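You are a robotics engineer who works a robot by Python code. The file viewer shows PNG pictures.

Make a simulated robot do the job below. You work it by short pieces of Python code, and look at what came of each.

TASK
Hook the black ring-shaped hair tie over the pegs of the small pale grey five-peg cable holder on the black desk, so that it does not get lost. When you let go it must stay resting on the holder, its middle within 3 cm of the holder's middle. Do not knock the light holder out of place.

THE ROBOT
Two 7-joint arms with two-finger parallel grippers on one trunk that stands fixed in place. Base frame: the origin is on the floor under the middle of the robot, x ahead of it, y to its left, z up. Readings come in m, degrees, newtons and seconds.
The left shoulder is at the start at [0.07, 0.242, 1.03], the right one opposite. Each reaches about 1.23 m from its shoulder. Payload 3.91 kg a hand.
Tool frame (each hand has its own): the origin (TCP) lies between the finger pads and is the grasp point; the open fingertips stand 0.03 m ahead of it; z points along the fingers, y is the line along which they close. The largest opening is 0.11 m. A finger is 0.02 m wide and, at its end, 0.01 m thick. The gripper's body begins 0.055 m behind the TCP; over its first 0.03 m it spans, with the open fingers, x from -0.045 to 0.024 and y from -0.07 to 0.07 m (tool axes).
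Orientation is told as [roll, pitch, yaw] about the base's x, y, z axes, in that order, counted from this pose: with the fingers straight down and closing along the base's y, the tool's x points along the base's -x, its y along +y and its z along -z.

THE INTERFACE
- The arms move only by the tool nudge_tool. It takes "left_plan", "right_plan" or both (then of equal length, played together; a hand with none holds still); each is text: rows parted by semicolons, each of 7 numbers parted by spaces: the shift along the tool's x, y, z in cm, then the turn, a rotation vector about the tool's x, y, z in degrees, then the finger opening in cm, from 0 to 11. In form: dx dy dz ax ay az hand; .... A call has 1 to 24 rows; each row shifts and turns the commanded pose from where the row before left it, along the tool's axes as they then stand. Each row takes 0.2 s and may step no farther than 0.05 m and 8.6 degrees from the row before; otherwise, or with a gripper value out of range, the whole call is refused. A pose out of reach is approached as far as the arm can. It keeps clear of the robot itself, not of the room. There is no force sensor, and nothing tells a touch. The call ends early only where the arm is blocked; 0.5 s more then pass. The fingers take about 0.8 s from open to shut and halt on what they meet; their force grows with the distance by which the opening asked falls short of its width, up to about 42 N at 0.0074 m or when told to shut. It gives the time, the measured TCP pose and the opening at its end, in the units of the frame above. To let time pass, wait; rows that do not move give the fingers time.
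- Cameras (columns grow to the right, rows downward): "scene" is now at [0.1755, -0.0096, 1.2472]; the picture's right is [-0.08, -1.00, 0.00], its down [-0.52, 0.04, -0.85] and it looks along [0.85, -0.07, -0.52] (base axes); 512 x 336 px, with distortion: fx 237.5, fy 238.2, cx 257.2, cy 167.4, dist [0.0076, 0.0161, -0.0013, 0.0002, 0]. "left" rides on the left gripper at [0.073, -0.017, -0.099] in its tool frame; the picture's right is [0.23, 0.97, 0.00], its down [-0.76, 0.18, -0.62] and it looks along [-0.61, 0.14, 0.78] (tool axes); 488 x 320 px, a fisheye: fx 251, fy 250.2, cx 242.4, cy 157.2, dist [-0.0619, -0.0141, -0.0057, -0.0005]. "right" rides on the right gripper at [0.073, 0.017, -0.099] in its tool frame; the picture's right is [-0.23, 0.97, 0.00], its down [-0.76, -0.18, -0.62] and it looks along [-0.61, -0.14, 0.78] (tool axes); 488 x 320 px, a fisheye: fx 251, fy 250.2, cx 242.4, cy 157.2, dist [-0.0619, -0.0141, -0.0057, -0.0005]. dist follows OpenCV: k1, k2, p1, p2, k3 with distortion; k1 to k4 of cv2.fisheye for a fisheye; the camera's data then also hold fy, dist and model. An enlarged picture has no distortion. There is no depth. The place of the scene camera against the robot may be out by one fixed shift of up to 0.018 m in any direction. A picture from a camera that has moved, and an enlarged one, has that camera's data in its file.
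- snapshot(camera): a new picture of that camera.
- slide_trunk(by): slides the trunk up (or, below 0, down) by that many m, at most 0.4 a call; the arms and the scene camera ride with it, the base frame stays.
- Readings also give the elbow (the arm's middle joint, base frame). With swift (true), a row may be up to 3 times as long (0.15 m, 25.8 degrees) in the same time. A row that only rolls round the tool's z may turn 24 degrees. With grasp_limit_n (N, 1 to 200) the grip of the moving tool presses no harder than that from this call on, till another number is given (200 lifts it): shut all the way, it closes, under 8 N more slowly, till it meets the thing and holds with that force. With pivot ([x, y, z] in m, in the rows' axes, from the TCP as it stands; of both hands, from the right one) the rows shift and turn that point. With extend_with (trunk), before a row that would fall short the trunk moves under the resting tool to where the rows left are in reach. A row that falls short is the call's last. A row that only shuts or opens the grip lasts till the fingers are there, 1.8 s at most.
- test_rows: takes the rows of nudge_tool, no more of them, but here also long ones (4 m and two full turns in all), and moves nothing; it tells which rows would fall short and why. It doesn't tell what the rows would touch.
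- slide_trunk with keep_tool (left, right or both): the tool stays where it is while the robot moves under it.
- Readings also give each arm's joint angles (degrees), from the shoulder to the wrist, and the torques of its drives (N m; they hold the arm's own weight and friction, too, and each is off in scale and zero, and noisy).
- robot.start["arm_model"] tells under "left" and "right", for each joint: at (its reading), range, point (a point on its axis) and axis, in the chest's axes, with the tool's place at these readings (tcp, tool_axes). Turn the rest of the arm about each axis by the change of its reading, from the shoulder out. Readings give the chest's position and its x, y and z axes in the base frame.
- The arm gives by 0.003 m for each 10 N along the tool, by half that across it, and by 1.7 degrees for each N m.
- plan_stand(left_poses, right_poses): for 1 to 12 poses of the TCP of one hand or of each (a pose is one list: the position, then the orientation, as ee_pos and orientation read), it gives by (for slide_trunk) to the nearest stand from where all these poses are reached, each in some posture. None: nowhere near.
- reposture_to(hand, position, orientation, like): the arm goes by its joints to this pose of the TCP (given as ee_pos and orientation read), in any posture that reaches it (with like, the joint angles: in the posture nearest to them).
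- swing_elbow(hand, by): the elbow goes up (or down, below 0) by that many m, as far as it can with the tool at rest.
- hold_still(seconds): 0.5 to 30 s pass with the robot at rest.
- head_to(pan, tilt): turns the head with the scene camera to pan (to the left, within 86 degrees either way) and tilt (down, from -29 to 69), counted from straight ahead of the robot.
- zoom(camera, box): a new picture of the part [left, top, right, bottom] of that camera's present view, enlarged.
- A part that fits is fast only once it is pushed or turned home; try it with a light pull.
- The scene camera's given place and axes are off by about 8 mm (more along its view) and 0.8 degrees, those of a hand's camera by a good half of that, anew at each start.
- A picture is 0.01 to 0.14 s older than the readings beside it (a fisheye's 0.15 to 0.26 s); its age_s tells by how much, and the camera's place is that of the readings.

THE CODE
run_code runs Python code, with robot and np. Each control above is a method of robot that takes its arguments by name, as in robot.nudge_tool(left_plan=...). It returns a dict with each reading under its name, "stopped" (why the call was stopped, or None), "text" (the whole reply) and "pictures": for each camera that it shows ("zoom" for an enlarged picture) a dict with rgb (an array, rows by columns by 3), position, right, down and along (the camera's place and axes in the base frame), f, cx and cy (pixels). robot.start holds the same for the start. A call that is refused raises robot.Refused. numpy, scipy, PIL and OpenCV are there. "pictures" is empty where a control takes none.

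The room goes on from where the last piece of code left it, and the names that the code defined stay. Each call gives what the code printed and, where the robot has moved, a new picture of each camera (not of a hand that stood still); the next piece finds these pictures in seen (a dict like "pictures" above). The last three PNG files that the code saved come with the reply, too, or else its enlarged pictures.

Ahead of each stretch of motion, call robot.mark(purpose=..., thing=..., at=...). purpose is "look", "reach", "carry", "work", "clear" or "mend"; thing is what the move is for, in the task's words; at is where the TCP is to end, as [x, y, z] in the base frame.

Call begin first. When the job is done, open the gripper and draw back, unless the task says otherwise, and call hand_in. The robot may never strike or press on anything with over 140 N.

Request:
begin()

```text
The code runs in /workdir/runs/start0.
time_s: 0.0
left_ee_pos: [0.7735, 0.2816, 0.9797]
left_orientation: [0.0, 0.1, 0.0]
left_finger_gap: 0.1098
left_joint angles: [77.3, 46.7, -56.2, 102.4, 85.8, -115.4, 52.1]
left_joint torques: [46.67, 0.43, 17.34, 0.43, -0.05, 0.42, 0.29]
left_elbow: [0.4552, 0.6131, 0.9625]
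right_ee_pos: [0.575, -0.2823, 1.0447]
right_orientation: [0.0, 0.1, 0.0]
right_finger_gap: 0.11
right_joint angles: [83.8, 58.7, -55.4, 126.1, -75.0, 115.2, -110.4]
right_joint torques: [32.43, 4.15, 14.4, -4.11, -0.21, -0.37, 0.15]
right_elbow: [0.3755, -0.6883, 1.0173]
trunk travel left (down, up): [-0.475, 0.465]
chest position: [0.0095, -0.0007, 1.0294]
chest axes: [[1.0, 0.0, -0.0091], [0.0, 1.0, 0.0004], [0.0091, -0.0004, 1.0]]
head pan, tilt: [-4.6, 30.9]
at 0 s; pictures: scene, right, left
```

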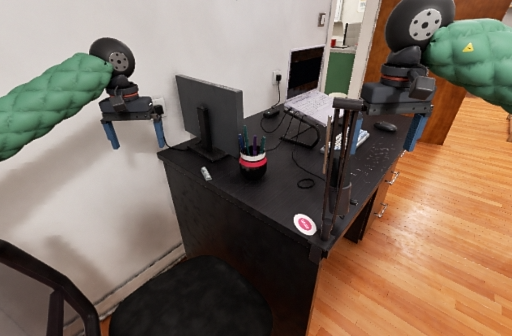

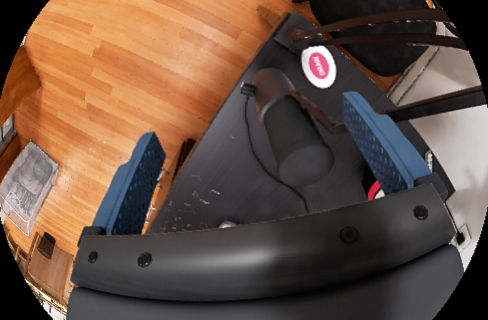

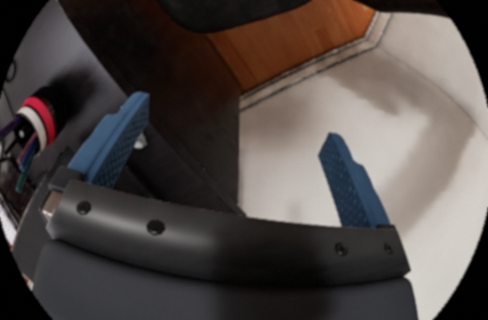

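```python
from PIL import Image
import cv2
print(robot.start.keys())
for k,v in robot.start['pictures'].items():
    print(k,{a:b for a,b in v.items() if a!='rgb'})
z1=robot.zoom(camera='scene',box=[150,110,370,260])
z2=robot.zoom(camera='scene',box=[180,150,240,195])
z3=robot.zoom(camera='scene',box=[270,155,340,205])
for z in (z1,z2,z3): print({a:b for a,b in z['pictures']['zoom'].items() if a!='rgb'}, z['pictures']['zoom']['rgb'].shape)
print(robot.start['arm_model'])
```

```text
dict_keys(['stopped', 'text', 'time_s', 'left_ee_pos', 'left_orientation', 'left_finger_gap', 'left_joint angles', 'left_joint torques', 'left_elbow', 'right_ee_pos', 'right_orientation', 'right_finger_gap', 'right_joint angles', 'right_joint torques', 'right_elbow', 'trunk travel left (down, up)', 'chest position', 'chest axes', 'head pan, tilt', 'pictures', 'arm_model'])
scene {'position': array([ 0.1755, -0.0096,  1.2472]), 'right': array([-8.020e-02, -9.968e-01,  3.000e-04]), 'down': array([-0.5197,  0.0415, -0.8534]), 'along': array([ 0.8506, -0.0687, -0.5213]), 'f': 237.5, 'cx': 257.2, 'cy': 167.4, 'fy': 238.2, 'dist': array([ 0.0076,  0.0161, -0.0013,  0.0002,  0.    ]), 'model': 'radial', 'age_s': 0.02}
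right {'position': array([ 0.5027, -0.2646,  1.1426]), 'right': array([ 0.2271,  0.9739, -0.0011]), 'down': array([ 0.7624, -0.1771,  0.6224]), 'along': array([ 0.6059, -0.1421, -0.7827]), 'f': 251.0, 'cx': 242.4, 'cy': 157.2, 'fy': 250.2, 'dist': array([-0.0619, -0.0141, -0.0057, -0.0005]), 'model': 'fisheye', 'age_s': 0.241}
left {'position': array([0.7024, 0.2639, 1.0785]), 'right': array([-2.283e-01,  9.736e-01,  5.000e-04]), 'down': array([0.7612, 0.1782, 0.6235]), 'along': array([ 0.607 ,  0.1428, -0.7818]), 'f': 251.0, 'cx': 242.4, 'cy': 157.2, 'fy': 250.2, 'dist': array([-0.0619, -0.0141, -0.0057, -0.0005]), 'model': 'fisheye', 'age_s': 0.176}
{'position': array([ 0.1755, -0.0096,  1.2472]), 'right': array([-8.020e-02, -9.968e-01,  3.000e-04]), 'down': array([-0.5197,  0.0415, -0.8534]), 'along': array([ 0.8506, -0.0687, -0.5213]), 'f': 528.8, 'cx': 249.7, 'cy': 127.1, 'age_s': 0.02} (333, 512, 3)
{'position': array([ 0.1755, -0.0096,  1.2472]), 'right': array([-8.020e-02, -9.968e-01,  3.000e-04]), 'down': array([-0.5197,  0.0415, -0.8534]), 'along': array([ 0.8506, -0.0687, -0.5213]), 'f': 1763.0, 'cx': 606.1, 'cy': 128.5, 'age_s': 0.02} (333, 512, 3)
{'position': array([ 0.1755, -0.0096,  1.2472]), 'right': array([-8.020e-02, -9.968e-01,  3.000e-04]), 'down': array([-0.5197,  0.0415, -0.8534]), 'along': array([ 0.8506, -0.0687, -0.5213]), 'f': 1585.6, 'cx': -62.8, 'cy': 82.5, 'age_s': 0.02} (333, 512, 3)
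{'left': {'at': [77.27, 46.72, -56.18, 102.4, 85.81, -115.36, 52.08], 'range': [[-66.0, 170.0], [-23.0, 147.0], [-147.0, 147.0], [2.0, 144.0], [-164.0, 164.0], [-115.0, 115.0], [-172.0, 172.0]], 'point': [[0.0607, 0.1563, 0.0012], [0.0607, 0.2429, 0.0012], [0.1694, 0.361, -0.0224], [0.4493, 0.6155, -0.0619], [0.5669, 0.5235, 0.0061], [0.7531, 0.2817, 0.1547], [0.754, 0.2817, 0.0997]], 'axis': [[0.0, -1.0, 0.0004], [0.2115, 0.0004, 0.9774], [-0.67, -0.728, 0.1452], [0.2203, -0.3818, -0.8976], [-0.5485, 0.7125, -0.4377], [-0.7884, -0.6151, -0.0133], [-0.0169, 0.0001, 0.9999]], 'slides': [False, False, False, False, False, False, False], 'tcp': [0.7563, 0.2816, -0.0353], 'tool_axes': [[-0.9999, -0.0007, -0.0169], [-0.0007, 1.0, -0.0001], [0.0169, -0.0001, -0.9999]]}, 'right': {'at': [83.77, 58.74, -55.41, 126.06, -74.96, 115.18, -110.36], 'range': [[-66.0, 170.0], [-23.0, 147.0], [-147.0, 147.0], [2.0, 144.0], [-164.0, 164.0], [-115.0, 115.0], [-172.0, 172.0]], 'point': [[0.0607, -0.1555, 0.0014], [0.0607, -0.2421, 0.0014], [0.1444, -0.3808, -0.0069], [0.368, -0.6885, -0.008], [0.4492, -0.5693, 0.07], [0.5537, -0.2812, 0.216], [0.5546, -0.2812, 0.161]], 'axis': [[0.0, -1.0, 0.0004], [-0.0995, -0.0004, -0.995], [0.5163, -0.8548, -0.0513], [-0.4009, -0.2942, 0.8676], [0.3078, 0.8487, 0.4301], [-0.9373, 0.3481, -0.0161], [0.0169, -0.0007, -0.9999]], 'slides': [False, False, False, False, False, False, False], 'tcp': [0.5569, -0.2813, 0.026], 'tool_axes': [[-0.9999, 0.0002, -0.0169], [0.0003, 1.0, -0.0007], [0.0169, -0.0007, -0.9999]]}}
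at 0 s; pictures: 002_zoom.png, 003_zoom.png, 004_zoom.png
```

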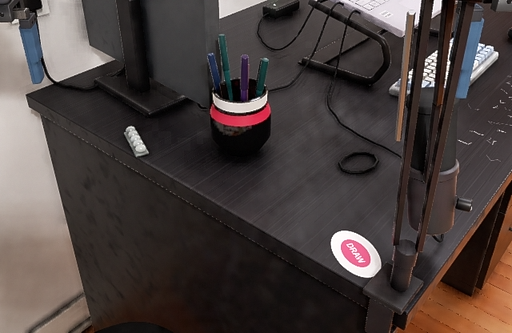

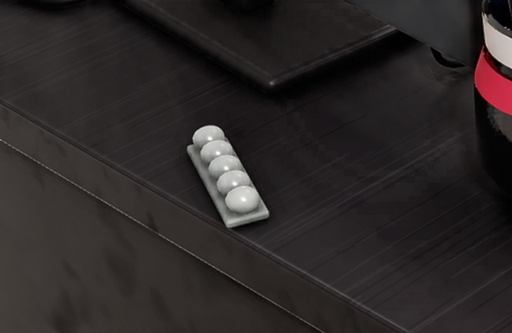

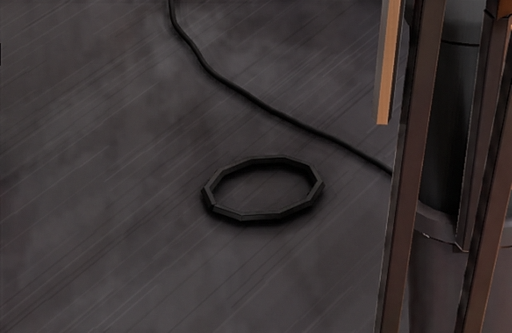

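```python
import os
P0={k:v for k,v in robot.start['pictures'].items()}
def ray(p,u,v):
    f=p['f']; fy=p.get('fy',f)
    m=p.get('model',None)
    K=np.array([[f,0,p['cx']],[0,fy,p['cy']],[0,0,1.]])
    pt=np.array([[[u,v]]],float)
    if m=='fisheye':
        xy=cv2.fisheye.undistortPoints(pt,K,np.array(p['dist'],float))[0,0]
    elif m=='radial':
        xy=cv2.undistortPoints(pt,K,np.array(p['dist'],float))[0,0]
    else:
        xy=np.array([(u-p['cx'])/f,(v-p['cy'])/fy])
    d=xy[0]*p['right']+xy[1]*p['down']+p['along']
    return np.array(p['position'],float),d/np.linalg.norm(d)
def onz(p,u,v,z):
    o,d=ray(p,u,v); return o+d*(z-o[2])/d[2]
def proj(p,X):
    X=np.atleast_2d(np.array(X,float))-p['position']
    c=np.stack([X@p['right'],X@p['down'],X@p['along']],1)
    f=p['f']; fy=p.get('fy',f); m=p.get('model',None)
    K=np.array([[f,0,p['cx']],[0,fy,p['cy']],[0,0,1.]])
    if m=='fisheye':
        r=np.hypot(c[:,0],c[:,1]); th=np.arctan2(r,c[:,2]); k=p['dist']
        td=th*(1+k[0]*th**2+k[1]*th**4+k[2]*th**6+k[3]*th**8)
        return np.stack([p['cx']+f*td*c[:,0]/r,p['cy']+fy*td*c[:,1]/r],1)
    if m=='radial':
        return cv2.projectPoints(c,np.zeros(3),np.zeros(3),K,np.array(p['dist'],float))[0][:,0]
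    return np.stack([p['cx']+f*c[:,0]/c[:,2],p['cy']+fy*c[:,1]/c[:,2]],1)
def tri(rays):
    A=np.zeros((3,3));b=np.zeros(3)
    for o,d in rays:
        M=np.eye(3)-np.outer(d,d);A+=M;b+=M@o
    X=np.linalg.solve(A,b)
    return X,[float(np.linalg.norm(np.cross(X-o,d))) for o,d in rays]
def save(p,name,s=2,gamma=1.0):
    im=p['rgb'] if isinstance(p,dict) else p
    im=(255*(im/255.)**gamma).astype(np.uint8)
    Image.fromarray(im).resize((int(im.shape[1]*s),int(im.shape[0]*s)),Image.LANCZOS).save(name)
Z1,Z2,Z3=[z['pictures']['zoom'] for z in (z1,z2,z3)]
save(P0['scene'],'s.png',3,0.7)
save(P0['right'],'r.png',3,0.7)
save(P0['left'],'l.png',3,0.7)
```

```text
at 0 s; pictures: s.png, r.png, l.png
```

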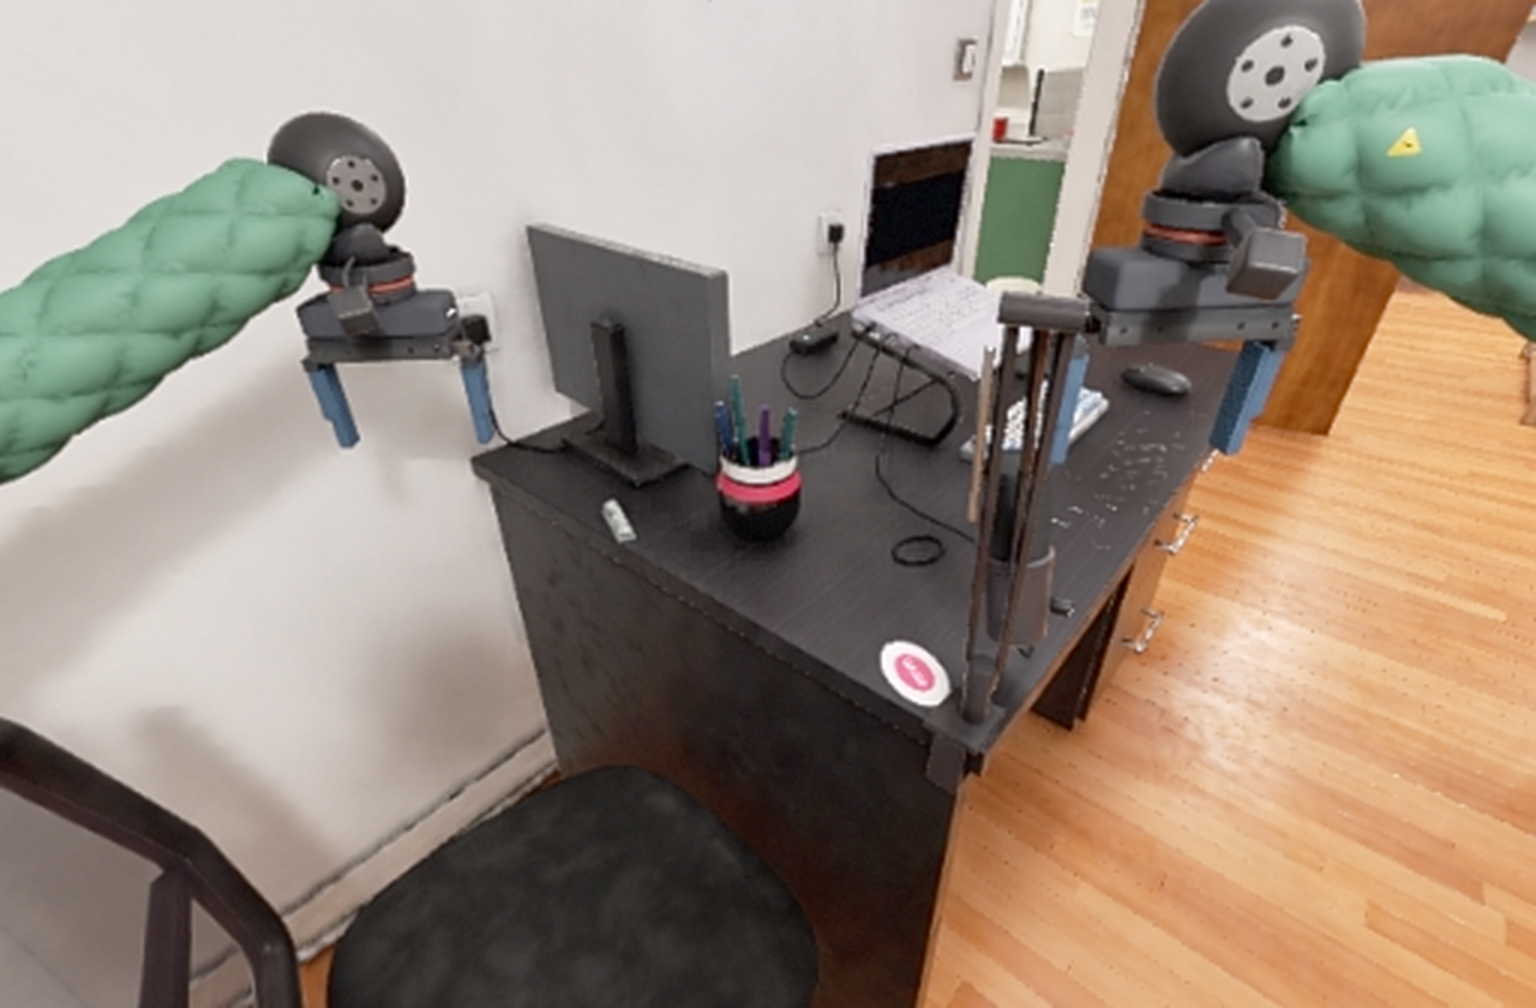

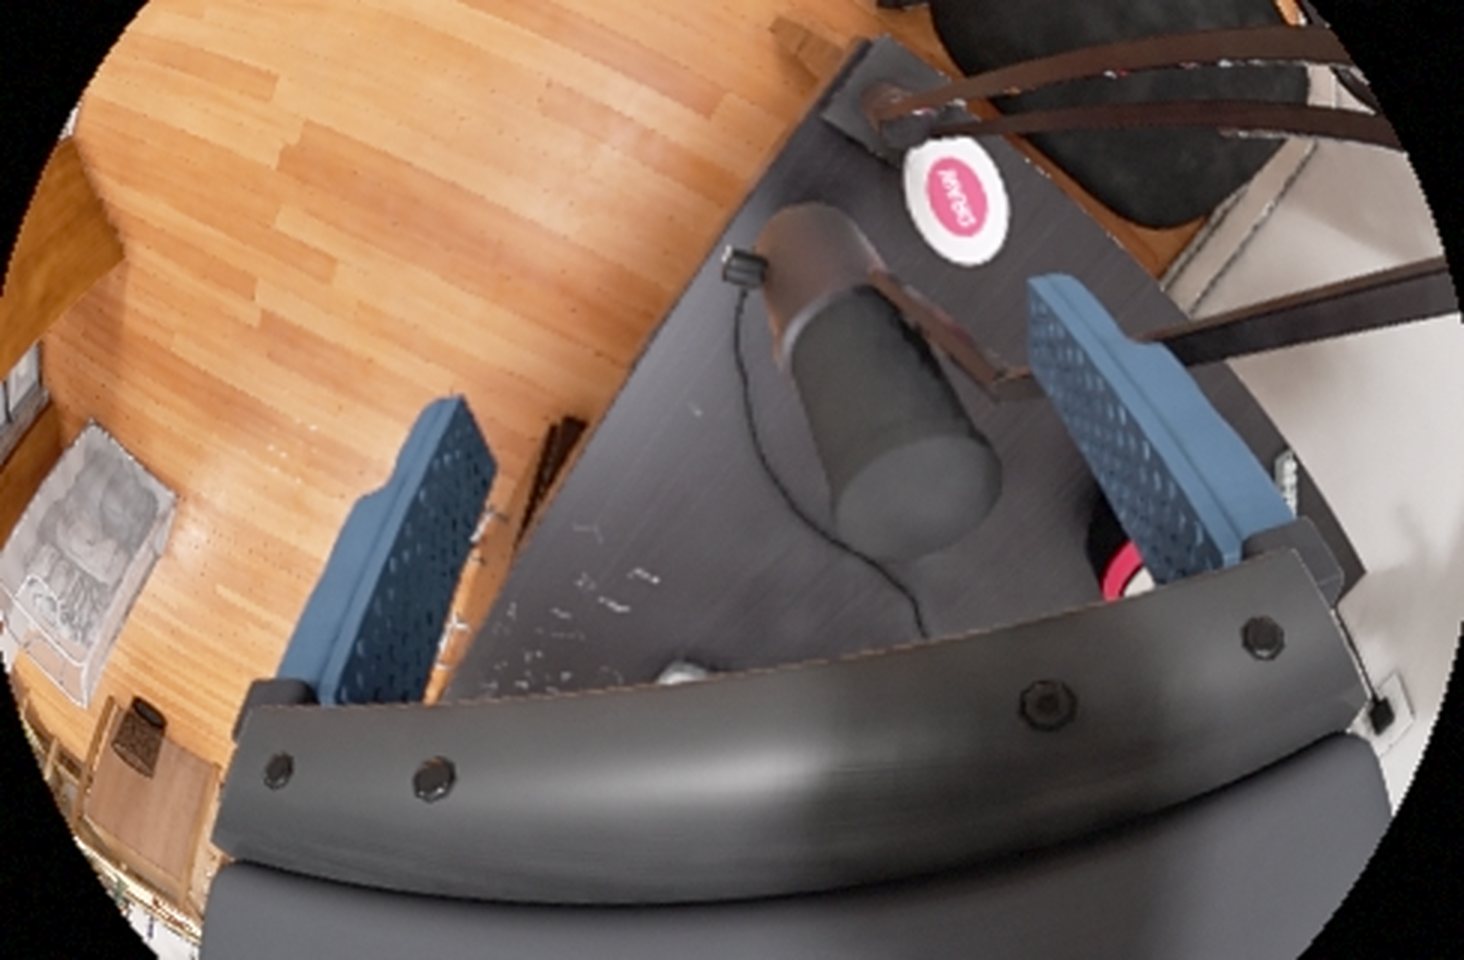

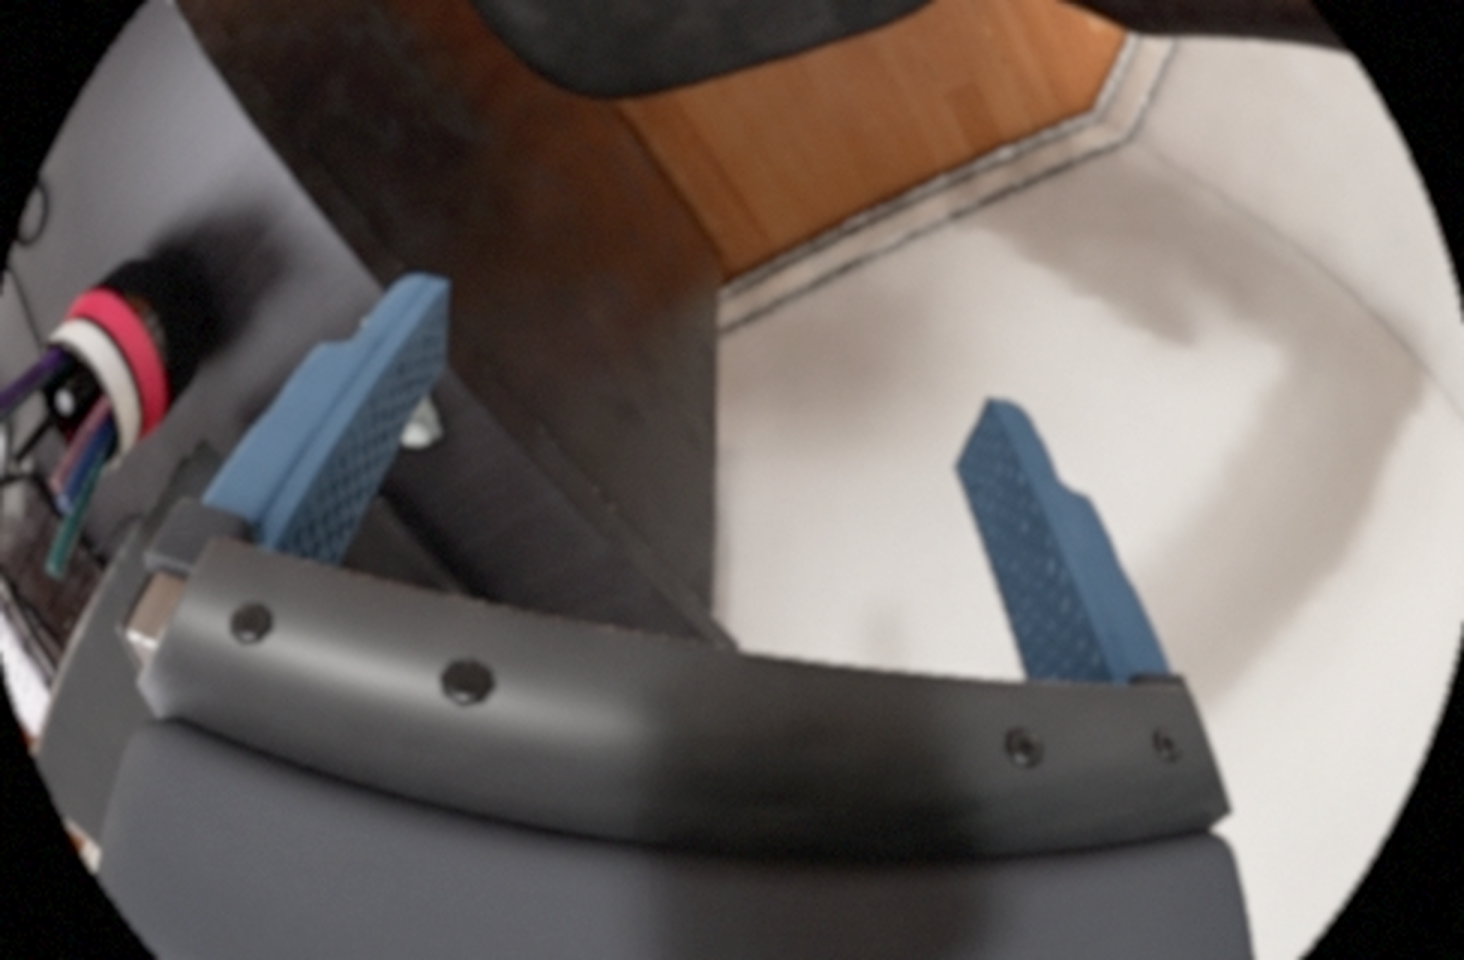

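```python
def R3(c,u,v,s=3): return ray(P0[c],(u+.5)/s-.5,(v+.5)/s-.5)
np.set_printoptions(precision=4,suppress=True)
print('sticker',tri([R3('scene',914,672),R3('right',955,197)]))
print('ring',tri([R3('scene',917,550),R3('left',29,212)]))
print('holder far',tri([R3('scene',610,505),R3('left',420,435)]))
print('holder near',tri([R3('scene',625,538),R3('right',1285,455)]))
print('desk corner',tri([R3('scene',473,460),R3('right',1365,572)]))
print('mic knob',tri([R3('scene',1064,606),R3('right',742,265)]))
print('mic arm base',tri([R3('scene',975,715),R3('right',880,105)]))
print('teal pen top',tri([R3('scene',735,377),R3('left',55,572)]))
print('cup rim',tri([R3('scene',759,461),R3('left',75,400)]))
for z in (0.74,0.76,0.78):
    print(z,'ring',onz(Z3,263,188,z),[onz(Z3,*q,z) for q in [(203,196),(324,184)]],'holder',[onz(Z2,*q,z) for q in [(229,228),(269,215),(187,148)]])
z=robot.zoom(camera='scene',box=[300,85,400,265])
z=robot.zoom(camera='scene',box=[160,60,280,200])
z=robot.zoom(camera='right',box=[230,0,488,200])
```

```text
sticker (array([ 0.6336, -0.1756,  0.7811]), [0.0009170299863697271, 0.0009170299863697336])
ring (array([ 0.8387, -0.2294,  0.7593]), [0.008588611323189707, 0.008588611323190087])
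holder far (array([0.971 , 0.1418, 0.7596]), [0.008141912101053424, 0.008141912101053542])
holder near (array([0.8682, 0.1048, 0.781 ]), [0.0026568463001807856, 0.002656846300180857])
desk corner (array([1.0927, 0.3382, 0.7747]), [0.0013830707036386924, 0.0013830707036383782])
mic knob (array([ 0.6146, -0.2862,  0.8673]), [0.0008419282332926149, 0.0008419282332924014])
mic arm base (array([ 0.5755, -0.2096,  0.789 ]), [0.0012602651710518508, 0.0012602651710518305])
teal pen top (array([ 0.9621, -0.0283,  0.9334]), [0.005372428134029657, 0.005372428134029874])
cup rim (array([ 0.9135, -0.0524,  0.8508]), [0.002506806165398079, 0.0025068061653980116])
0.74 ring [ 0.8771 -0.2472  0.74  ] [array([ 0.8722, -0.2124,  0.74  ]), array([ 0.8782, -0.2819,  0.74  ])] holder [array([0.9222, 0.1212, 0.74  ]), array([0.9323, 0.102 , 0.74  ]), array([1.001 , 0.1516, 0.74  ])]
0.76 ring [ 0.8494 -0.2378  0.76  ] [array([ 0.8448, -0.2044,  0.76  ]), array([ 0.8504, -0.2712,  0.76  ])] holder [array([0.8927, 0.116 , 0.76  ]), array([0.9025, 0.0976, 0.76  ]), array([0.9684, 0.1453, 0.76  ])]
0.78 ring [ 0.8218 -0.2284  0.78  ] [array([ 0.8173, -0.1964,  0.78  ]), array([ 0.8227, -0.2605,  0.78  ])] holder [array([0.8633, 0.1109, 0.78  ]), array([0.8726, 0.0932, 0.78  ]), array([0.9359, 0.1389, 0.78  ])]
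at 0 s; pictures: 005_zoom.png, 006_zoom.png, 007_zoom.png
```

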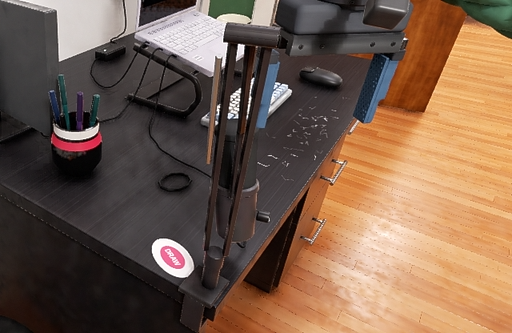

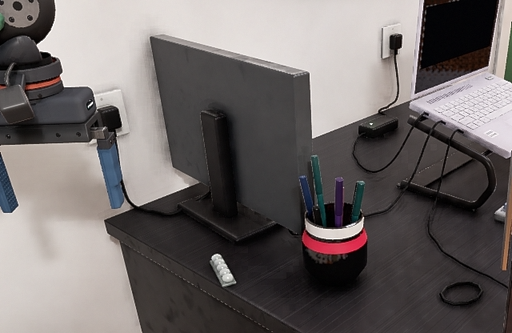

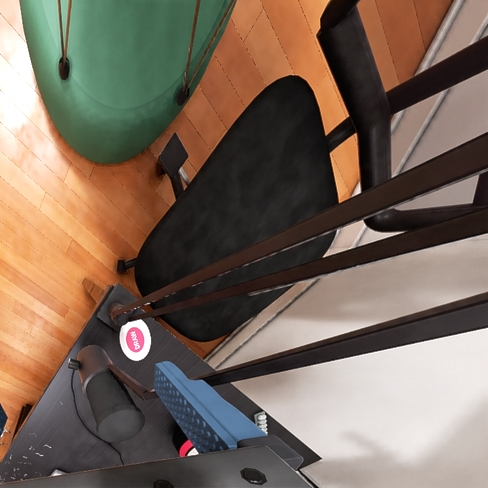

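```python
Zh=robot.zoom(camera='scene',box=[192,160,222,186])['pictures']['zoom']
Zr=robot.zoom(camera='scene',box=[290,172,322,194])['pictures']['zoom']
Zl=robot.zoom(camera='left',box=[0,40,200,220])['pictures']['zoom']
save(Zh,'zh.png',2,0.8);save(Zr,'zr.png',2,0.6);save(Zl,'zl.png',2,0.7)
for Z in (Zh,Zr,Zl): print({a:b for a,b in Z.items() if a!='rgb'},Z['rgb'].shape)
```

```text
{'position': array([ 0.1755, -0.0096,  1.2472]), 'right': array([-0.0802, -0.9968,  0.0003]), 'down': array([-0.5197,  0.0415, -0.8534]), 'along': array([ 0.8506, -0.0687, -0.5213]), 'f': 3052.2, 'cx': 900.7, 'cy': 94.5, 'age_s': 0.02} (333, 512, 3)
{'position': array([ 0.1755, -0.0096,  1.2472]), 'right': array([-0.0802, -0.9968,  0.0003]), 'down': array([-0.5197,  0.0415, -0.8534]), 'along': array([ 0.8506, -0.0687, -0.5213]), 'f': 3604.2, 'cx': -484.0, 'cy': -70.1, 'age_s': 0.02} (333, 512, 3)
{'position': array([0.7024, 0.2639, 1.0785]), 'right': array([-0.2283,  0.9736,  0.0005]), 'down': array([0.7612, 0.1782, 0.6235]), 'along': array([ 0.607 ,  0.1428, -0.7818]), 'f': 113.8, 'cx': 243.8, 'cy': 243.8, 'age_s': 0.176} (488, 488, 3)
at 0 s; pictures: zh.png, zr.png, zl.png
```

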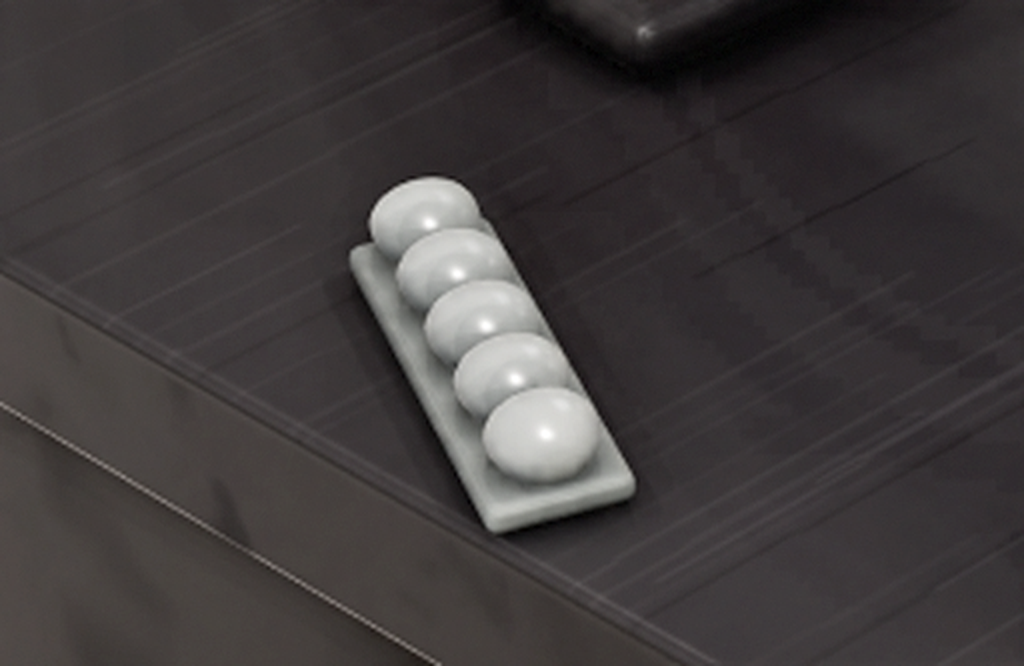

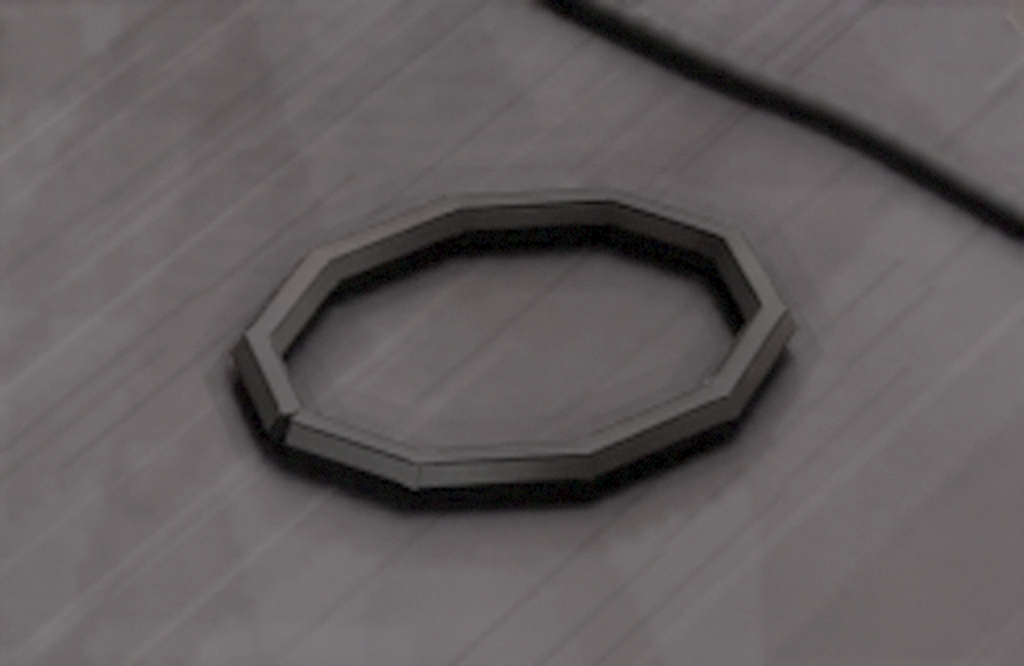

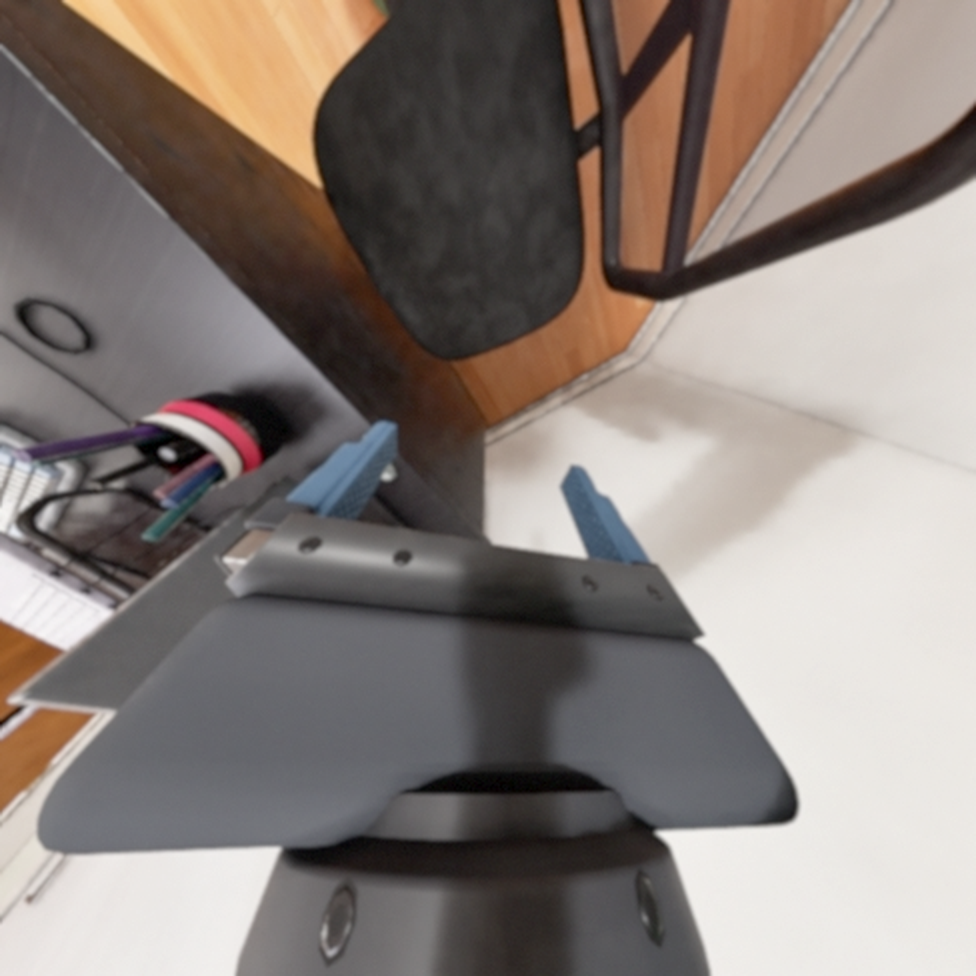

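```python
zt=0.775
def H(p,u,v,z,s=2): return onz(p,(u+.5)/s-.5,(v+.5)/s-.5,z)
ringv=[(247,333),(314,252),(455,209),(614,200),(728,235),(786,307),(728,394),(592,454),(420,463),(289,418)]
RV=np.array([H(Zr,*q,zt+0.006) for q in ringv]);c=RV.mean(0)
print('ring c',c,np.linalg.norm(RV-c,axis=1),np.degrees(np.arctan2((RV-c)[:,1],(RV-c)[:,0])))
base=[(492,520),(637,480),(349,250),(487,220)]
B=np.array([H(Zh,*q,zt+0.003) for q in base]);print(B,B.mean(0),np.linalg.norm(B[0]-B[1]),np.linalg.norm(B[0]-B[2]),np.degrees(np.arctan2(*(B[2]-B[0])[1::-1])))
for zz in (0.008,0.010,0.012,0.015):
    pg=np.array([H(Zh,*q,zt+zz) for q in [(541,434),(512,378),(483,325),(454,273),(425,222)]]);print(zz,pg[0],pg[2],pg[4],np.linalg.norm(np.diff(pg,axis=0),axis=1))
print('peg w',np.linalg.norm(H(Zh,483,440,zt+.01)-H(Zh,599,430,zt+.01)))
print('edge',H(Zh,0,262,zt),H(Zh,700,660,zt),'mon base',H(Zh,645,65,zt))
S=P0['scene']
print('monitor bottom right', H(S,718,470,zt+0.04,3),H(S,718,470,zt+0.0,3),'bottom left',H(S,556,390,zt+0.04,3))
def Zr_(p,u,v,s): return ray(p,(u+.5)/s-.5,(v+.5)/s-.5)
print('mon top right',tri([R3('scene',722,272),Zr_(Zl,15,698,2)]))
print('ring tri',tri([Zr_(Zr,513,335,2),Zr_(Zl,54,326,2)]))
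print('purple top',tri([R3('scene',765,407),Zr_(Zl,20,455,2)]))
print('teal top',tri([R3('scene',735,377),Zr_(Zl,147,538,2)]))
print('mic top',tri([R3('scene',1015,470),R3('right',915,490)]))
for x in (0.5,0.55,0.6,0.65):
    o,d=R3('scene',1045,300);print('boom elbow',o+d*(x-o[0])/d[0])
```

```text
ring c [ 0.8233 -0.2292  0.781 ] [0.0307 0.0252 0.0233 0.0293 0.0325 0.031  0.0248 0.0248 0.0303 0.0335] [  88.4709   50.6748    3.2212  -36.4177  -61.3706  -88.2002 -127.0838
 -175.8235  145.1466  117.6137]
[[0.8696 0.1123 0.778 ]
 [0.8778 0.0935 0.778 ]
 [0.9411 0.14   0.778 ]
 [0.9479 0.1209 0.778 ]] [0.9091 0.1167 0.778 ] 0.020480895602275416 0.07665642429749564 21.21150522680251
0.008 [0.8827 0.1064 0.783 ] [0.9113 0.1172 0.783 ] [0.9398 0.1284 0.783 ] [0.0154 0.0151 0.0153 0.0154]
0.01 [0.8796 0.1059 0.785 ] [0.9081 0.1167 0.785 ] [0.9365 0.1278 0.785 ] [0.0154 0.015  0.0152 0.0153]
0.012 [0.8766 0.1054 0.787 ] [0.9049 0.1161 0.787 ] [0.9332 0.1272 0.787 ] [0.0153 0.015  0.0151 0.0153]
0.015 [0.872  0.1047 0.79  ] [0.9002 0.1153 0.79  ] [0.9283 0.1263 0.79  ] [0.0152 0.0149 0.015  0.0152]
peg w 0.015567837699455191
edge [0.9467 0.1912 0.775 ] [0.839  0.0824 0.775 ] mon base [0.9967 0.1022 0.775 ]
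monitor bottom right [ 0.9659 -0.0044  0.815 ] [ 1.039 -0.004  0.775] bottom left [1.2457 0.2446 0.815 ]
mon top right (array([ 0.9975, -0.0191,  1.0469]), [0.002858558779481713, 0.0028585587794814])
ring tri (array([ 0.8401, -0.2321,  0.7575]), [0.008904645683336165, 0.008904645683335918])
purple top (array([ 0.8679, -0.0563,  0.9357]), [0.005598725532524892, 0.005598725532524994])
teal top (array([ 0.9588, -0.0283,  0.9354]), [0.004687044203869339, 0.004687044203868916])
mic top (array([ 0.6536, -0.2416,  0.9742]), [0.0012855792629459203, 0.0012855792629459131])
boom elbow [ 0.5    -0.164   1.1534]
boom elbow [ 0.55   -0.1878  1.1389]
boom elbow [ 0.6    -0.2116  1.1245]
boom elbow [ 0.65   -0.2354  1.11  ]
at 0 s; pictures: none, as the robot has not moved
```

```python
from scipy.spatial.transform import Rotation as Rot, Slerp
from scipy.interpolate import CubicSpline, PchipInterpolator
R0=np.diag([-1.,1,-1])
def Rm(rpy): return Rot.from_euler('xyz',rpy,degrees=True).as_matrix()@R0
cmd={'p':np.array(robot.start['left_ee_pos']),'o':np.array(robot.start['left_orientation'],float),'g':11.0}
def plan(wps,n,ease=True,start=None):
    # wps: list of (pos, rpy, gap); smooth path from the commanded pose
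    st=start or cmd
    Pp=np.array([st['p']]+[w[0] for w in wps],float);O=np.array([st['o']]+[w[1] for w in wps],float);G=np.array([st['g']]+[w[2] for w in wps],float)
    d=np.linalg.norm(np.diff(Pp,axis=0),axis=1)+1e-4
    s=np.r_[0,np.cumsum(d)];s/=s[-1]
    t=np.arange(1,n+1)/n
    if ease: t=0.4*t+0.6*(t*t*(3-2*t))
    fp=PchipInterpolator(s,Pp);fo=PchipInterpolator(s,O);fg=PchipInterpolator(s,G)
    rows=[];p=st['p'].copy();R=Rm(st['o'])
    for ti in t:
        pn=fp(ti);Rn=Rm(fo(ti))
        dp=R.T@(pn-p)*100;rv=Rot.from_matrix(R.T@Rn).as_rotvec(degrees=True)
        rows.append(' '.join('%.4f'%x for x in [*dp,*rv,float(np.clip(fg(ti),0,11))]))
        p,R=pn,Rn
    return '; '.join(rows),{'p':Pp[-1],'o':O[-1],'g':G[-1]}
def show(r):
    print({k:r[k] for k in ('stopped','time_s','left_ee_pos','left_orientation','left_finger_gap','left_joint angles','left_joint torques','left_elbow','chest position') if k in r})
def go(wps,n,ease=True,**kw):
    global cmd
    rows,c=plan(wps,n,ease)
    r=robot.nudge_tool(left_plan=rows,**kw);cmd=c;show(r);return r
rows,c=plan([([0.775,0.06,0.94],[0,0,10],10.5),([0.775,-0.10,0.915],[0,0,18],10),([0.82,-0.229,0.87],[0,0,22],9.5),([0.823,-0.229,0.806],[0,0,22],9.5)],22)
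print(robot.test_rows(left_plan=rows)['text'])
print('cable',[onz(Z3,*q,zt+0.002) for q in [(175,25),(215,78),(300,125),(390,172)]])
```

```text
every row is in reach
cable [array([ 0.9978, -0.2203,  0.777 ]), array([ 0.935 , -0.2302,  0.777 ]), array([ 0.8827, -0.2651,  0.777 ]), array([ 0.8348, -0.2995,  0.777 ])]
at 0 s; pictures: scene
```

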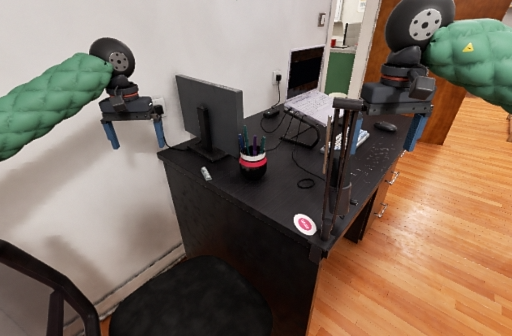

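```python
robot.mark(purpose='reach',thing='black hair tie',at=[0.823,-0.229,0.806])
r1=go([([0.775,0.075,0.945],[0,0,10],10.4)],7)
robot_p=robot.snapshot(camera='left')['pictures']['left'];L1=robot_p
print({a:b for a,b in L1.items() if a!='rgb'})
save(L1,'l1.png',3,0.7)
print(proj(L1,[[0.909,0.117,0.78],[0.823,-0.229,0.778]]))
```

```text
{'stopped': None, 'time_s': 2.8, 'left_ee_pos': [0.7741, 0.0743, 0.9445], 'left_orientation': [0.1, -0.2, 10.1], 'left_finger_gap': 0.1042, 'left_joint angles': [89.4, 33.7, -77.9, 100.9, 91.1, -101.4, 77.3], 'left_joint torques': [51.63, -4.33, 19.66, -2.01, -0.04, 0.32, 0.48], 'left_elbow': [0.5383, 0.5128, 1.041], 'chest position': [0.0098, -0.0016, 1.0368]}
{'position': array([0.7061, 0.0459, 1.0438]), 'right': array([-0.3942,  0.919 ,  0.0003]), 'down': array([0.7171, 0.3074, 0.6255]), 'along': array([ 0.5748,  0.2468, -0.7802]), 'f': 251.0, 'cx': 242.4, 'cy': 157.2, 'fy': 250.2, 'dist': array([-0.0619, -0.0141, -0.0057, -0.0005]), 'model': 'fisheye', 'age_s': 0.184}
[[231.5401 158.9272]
 [ 37.163   42.902 ]]
at 3 s; pictures: scene, left, l1.png
```

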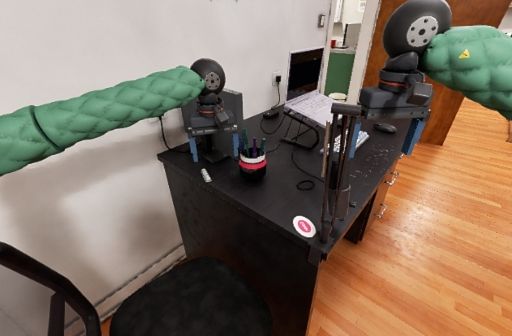

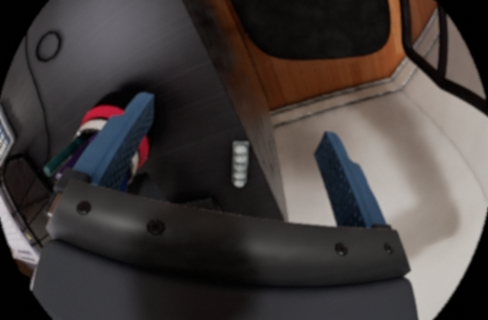

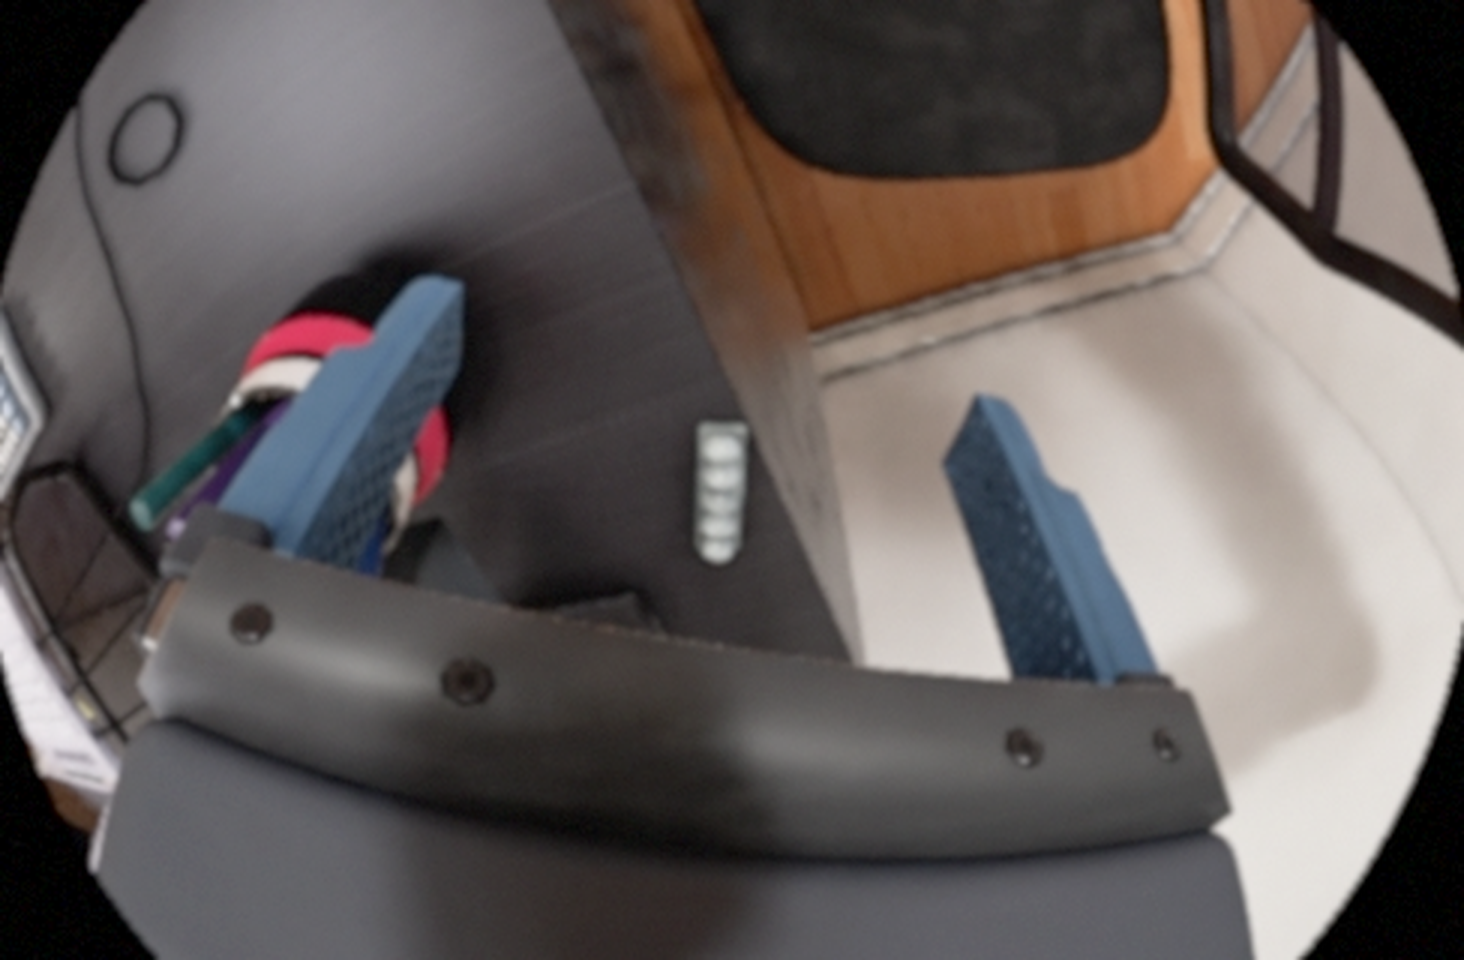

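```python
Zl1=robot.zoom(camera='left',box=[210,130,270,195])['pictures']['zoom'];save(Zl1,'zl1.png',2,1.0)
S1=robot.snapshot(camera='scene')['pictures']['scene']
Zs1=robot.zoom(camera='scene',box=[180,125,270,185])['pictures']['zoom'];save(Zs1,'zs1.png',2,0.7)
print({a:b for a,b in Zs1.items() if a!='rgb'})
print('ring L0-L1',tri([Zr_(Zl,54,326,2),Zr_(L1,146,139,3)]))
print('ring S-L1',tri([Zr_(Zr,513,345,2),Zr_(L1,146,139,3)]))
print('holder near S-L1',tri([Zr_(Zh,565,500,2),Zr_(L1,723,424,3)]))
print('teal2',tri([R3('scene',792,410),Zr_(L1,142,515,3)]))
print('purple',tri([R3('scene',765,407),Zr_(L1,178,525,3)]),tri([Zr_(Zl,20,455,2),Zr_(L1,178,525,3)]))
for z in (0.76,0.77,0.78): print(z,H(L1,146,139,z,3),H(L1,723,424,z,3))
```

```text
{'position': array([ 0.176 , -0.0111,  1.2553]), 'right': array([-0.0803, -0.9968, -0.0007]), 'down': array([-0.52  ,  0.0425, -0.8531]), 'along': array([ 0.8504, -0.0681, -0.5217]), 'f': 1321.7, 'cx': 434.9, 'cy': 234.9, 'age_s': 0.028}
ring L0-L1 (array([ 0.8316, -0.2096,  0.7632]), [0.0005480720399131998, 0.0005480720399131476])
ring S-L1 (array([ 0.8419, -0.23  ,  0.7553]), [0.010035118128271467, 0.010035118128271467])
holder near S-L1 (array([0.8764, 0.11  , 0.7783]), [0.006997086426868417, 0.006997086426868424])
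teal2 (array([ 0.9013, -0.0876,  0.9155]), [0.006696113834642499, 0.0066961138346423536])
purple (array([ 0.8731, -0.055 ,  0.9327]), [0.0068790679105857604, 0.006879067910585585]) (array([ 0.861 , -0.0462,  0.9344]), [0.0004983370945612129, 0.0004983370945609228])
0.76 [ 0.8336 -0.2128  0.76  ] [0.8897 0.1221 0.76  ]
0.77 [ 0.8291 -0.2037  0.77  ] [0.8832 0.1195 0.77  ]
0.78 [ 0.8246 -0.1946  0.78  ] [0.8768 0.1168 0.78  ]
at 3 s; pictures: zl1.png, zs1.png
```

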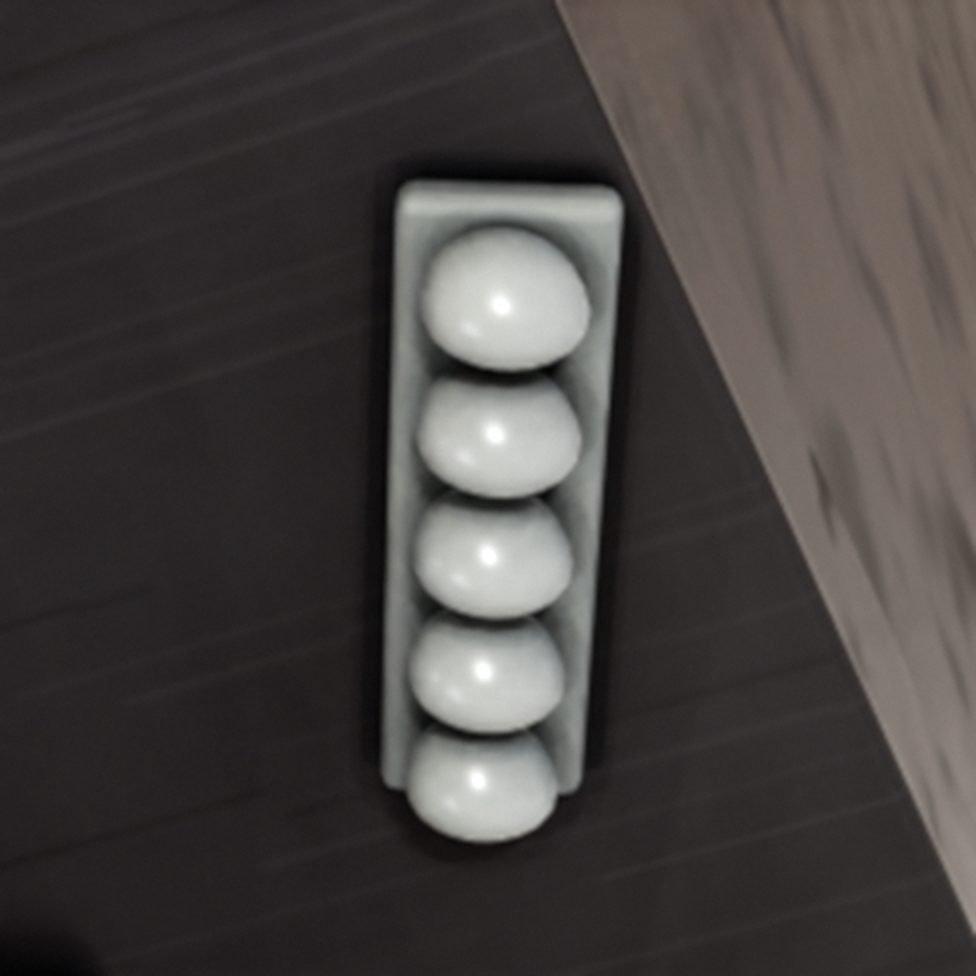

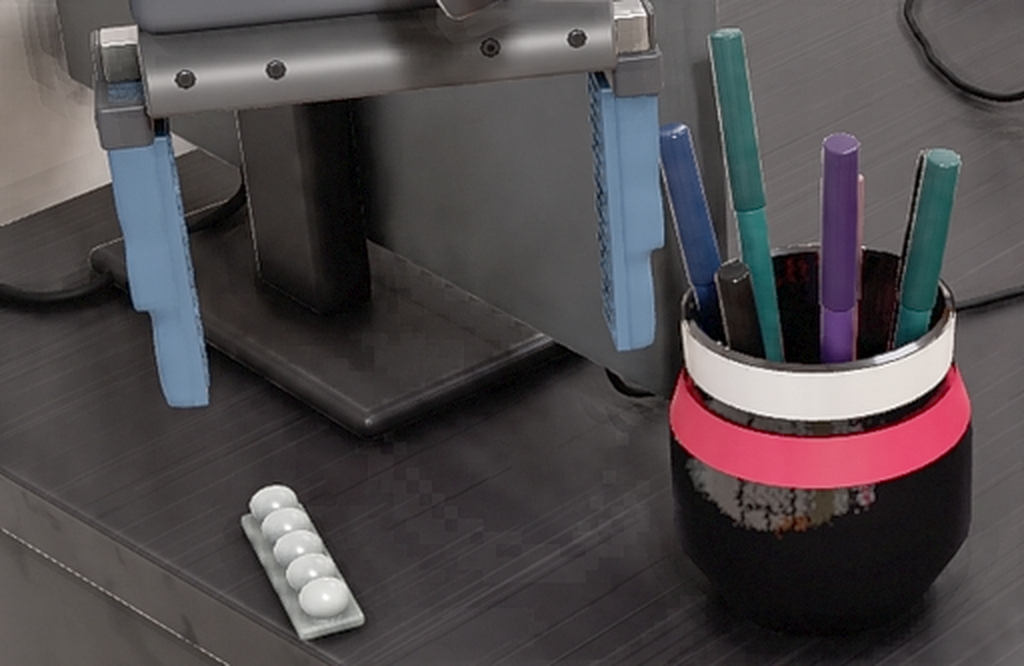

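```python
Zb=robot.zoom(camera='scene',box=[290,90,390,250])['pictures']['zoom'];save(Zb,'zb.png',2.5,0.7)
Zb2=robot.zoom(camera='right',box=[230,0,488,200])['pictures']['zoom'];save(Zb2,'zb2.png',2,0.7)
Zb3=robot.zoom(camera='left',box=[0,0,120,120])['pictures']['zoom'];save(Zb3,'zb3.png',2,0.7)
print({a:b for a,b in Zb3.items() if a!='rgb'})
```

```text
{'position': array([0.7061, 0.0459, 1.0438]), 'right': array([-0.3942,  0.919 ,  0.0003]), 'down': array([0.7171, 0.3074, 0.6255]), 'along': array([ 0.5748,  0.2468, -0.7802]), 'f': 246.8, 'cx': 529.0, 'cy': 529.0, 'age_s': 0.184}
at 3 s; pictures: zb.png, zb2.png, zb3.png
```

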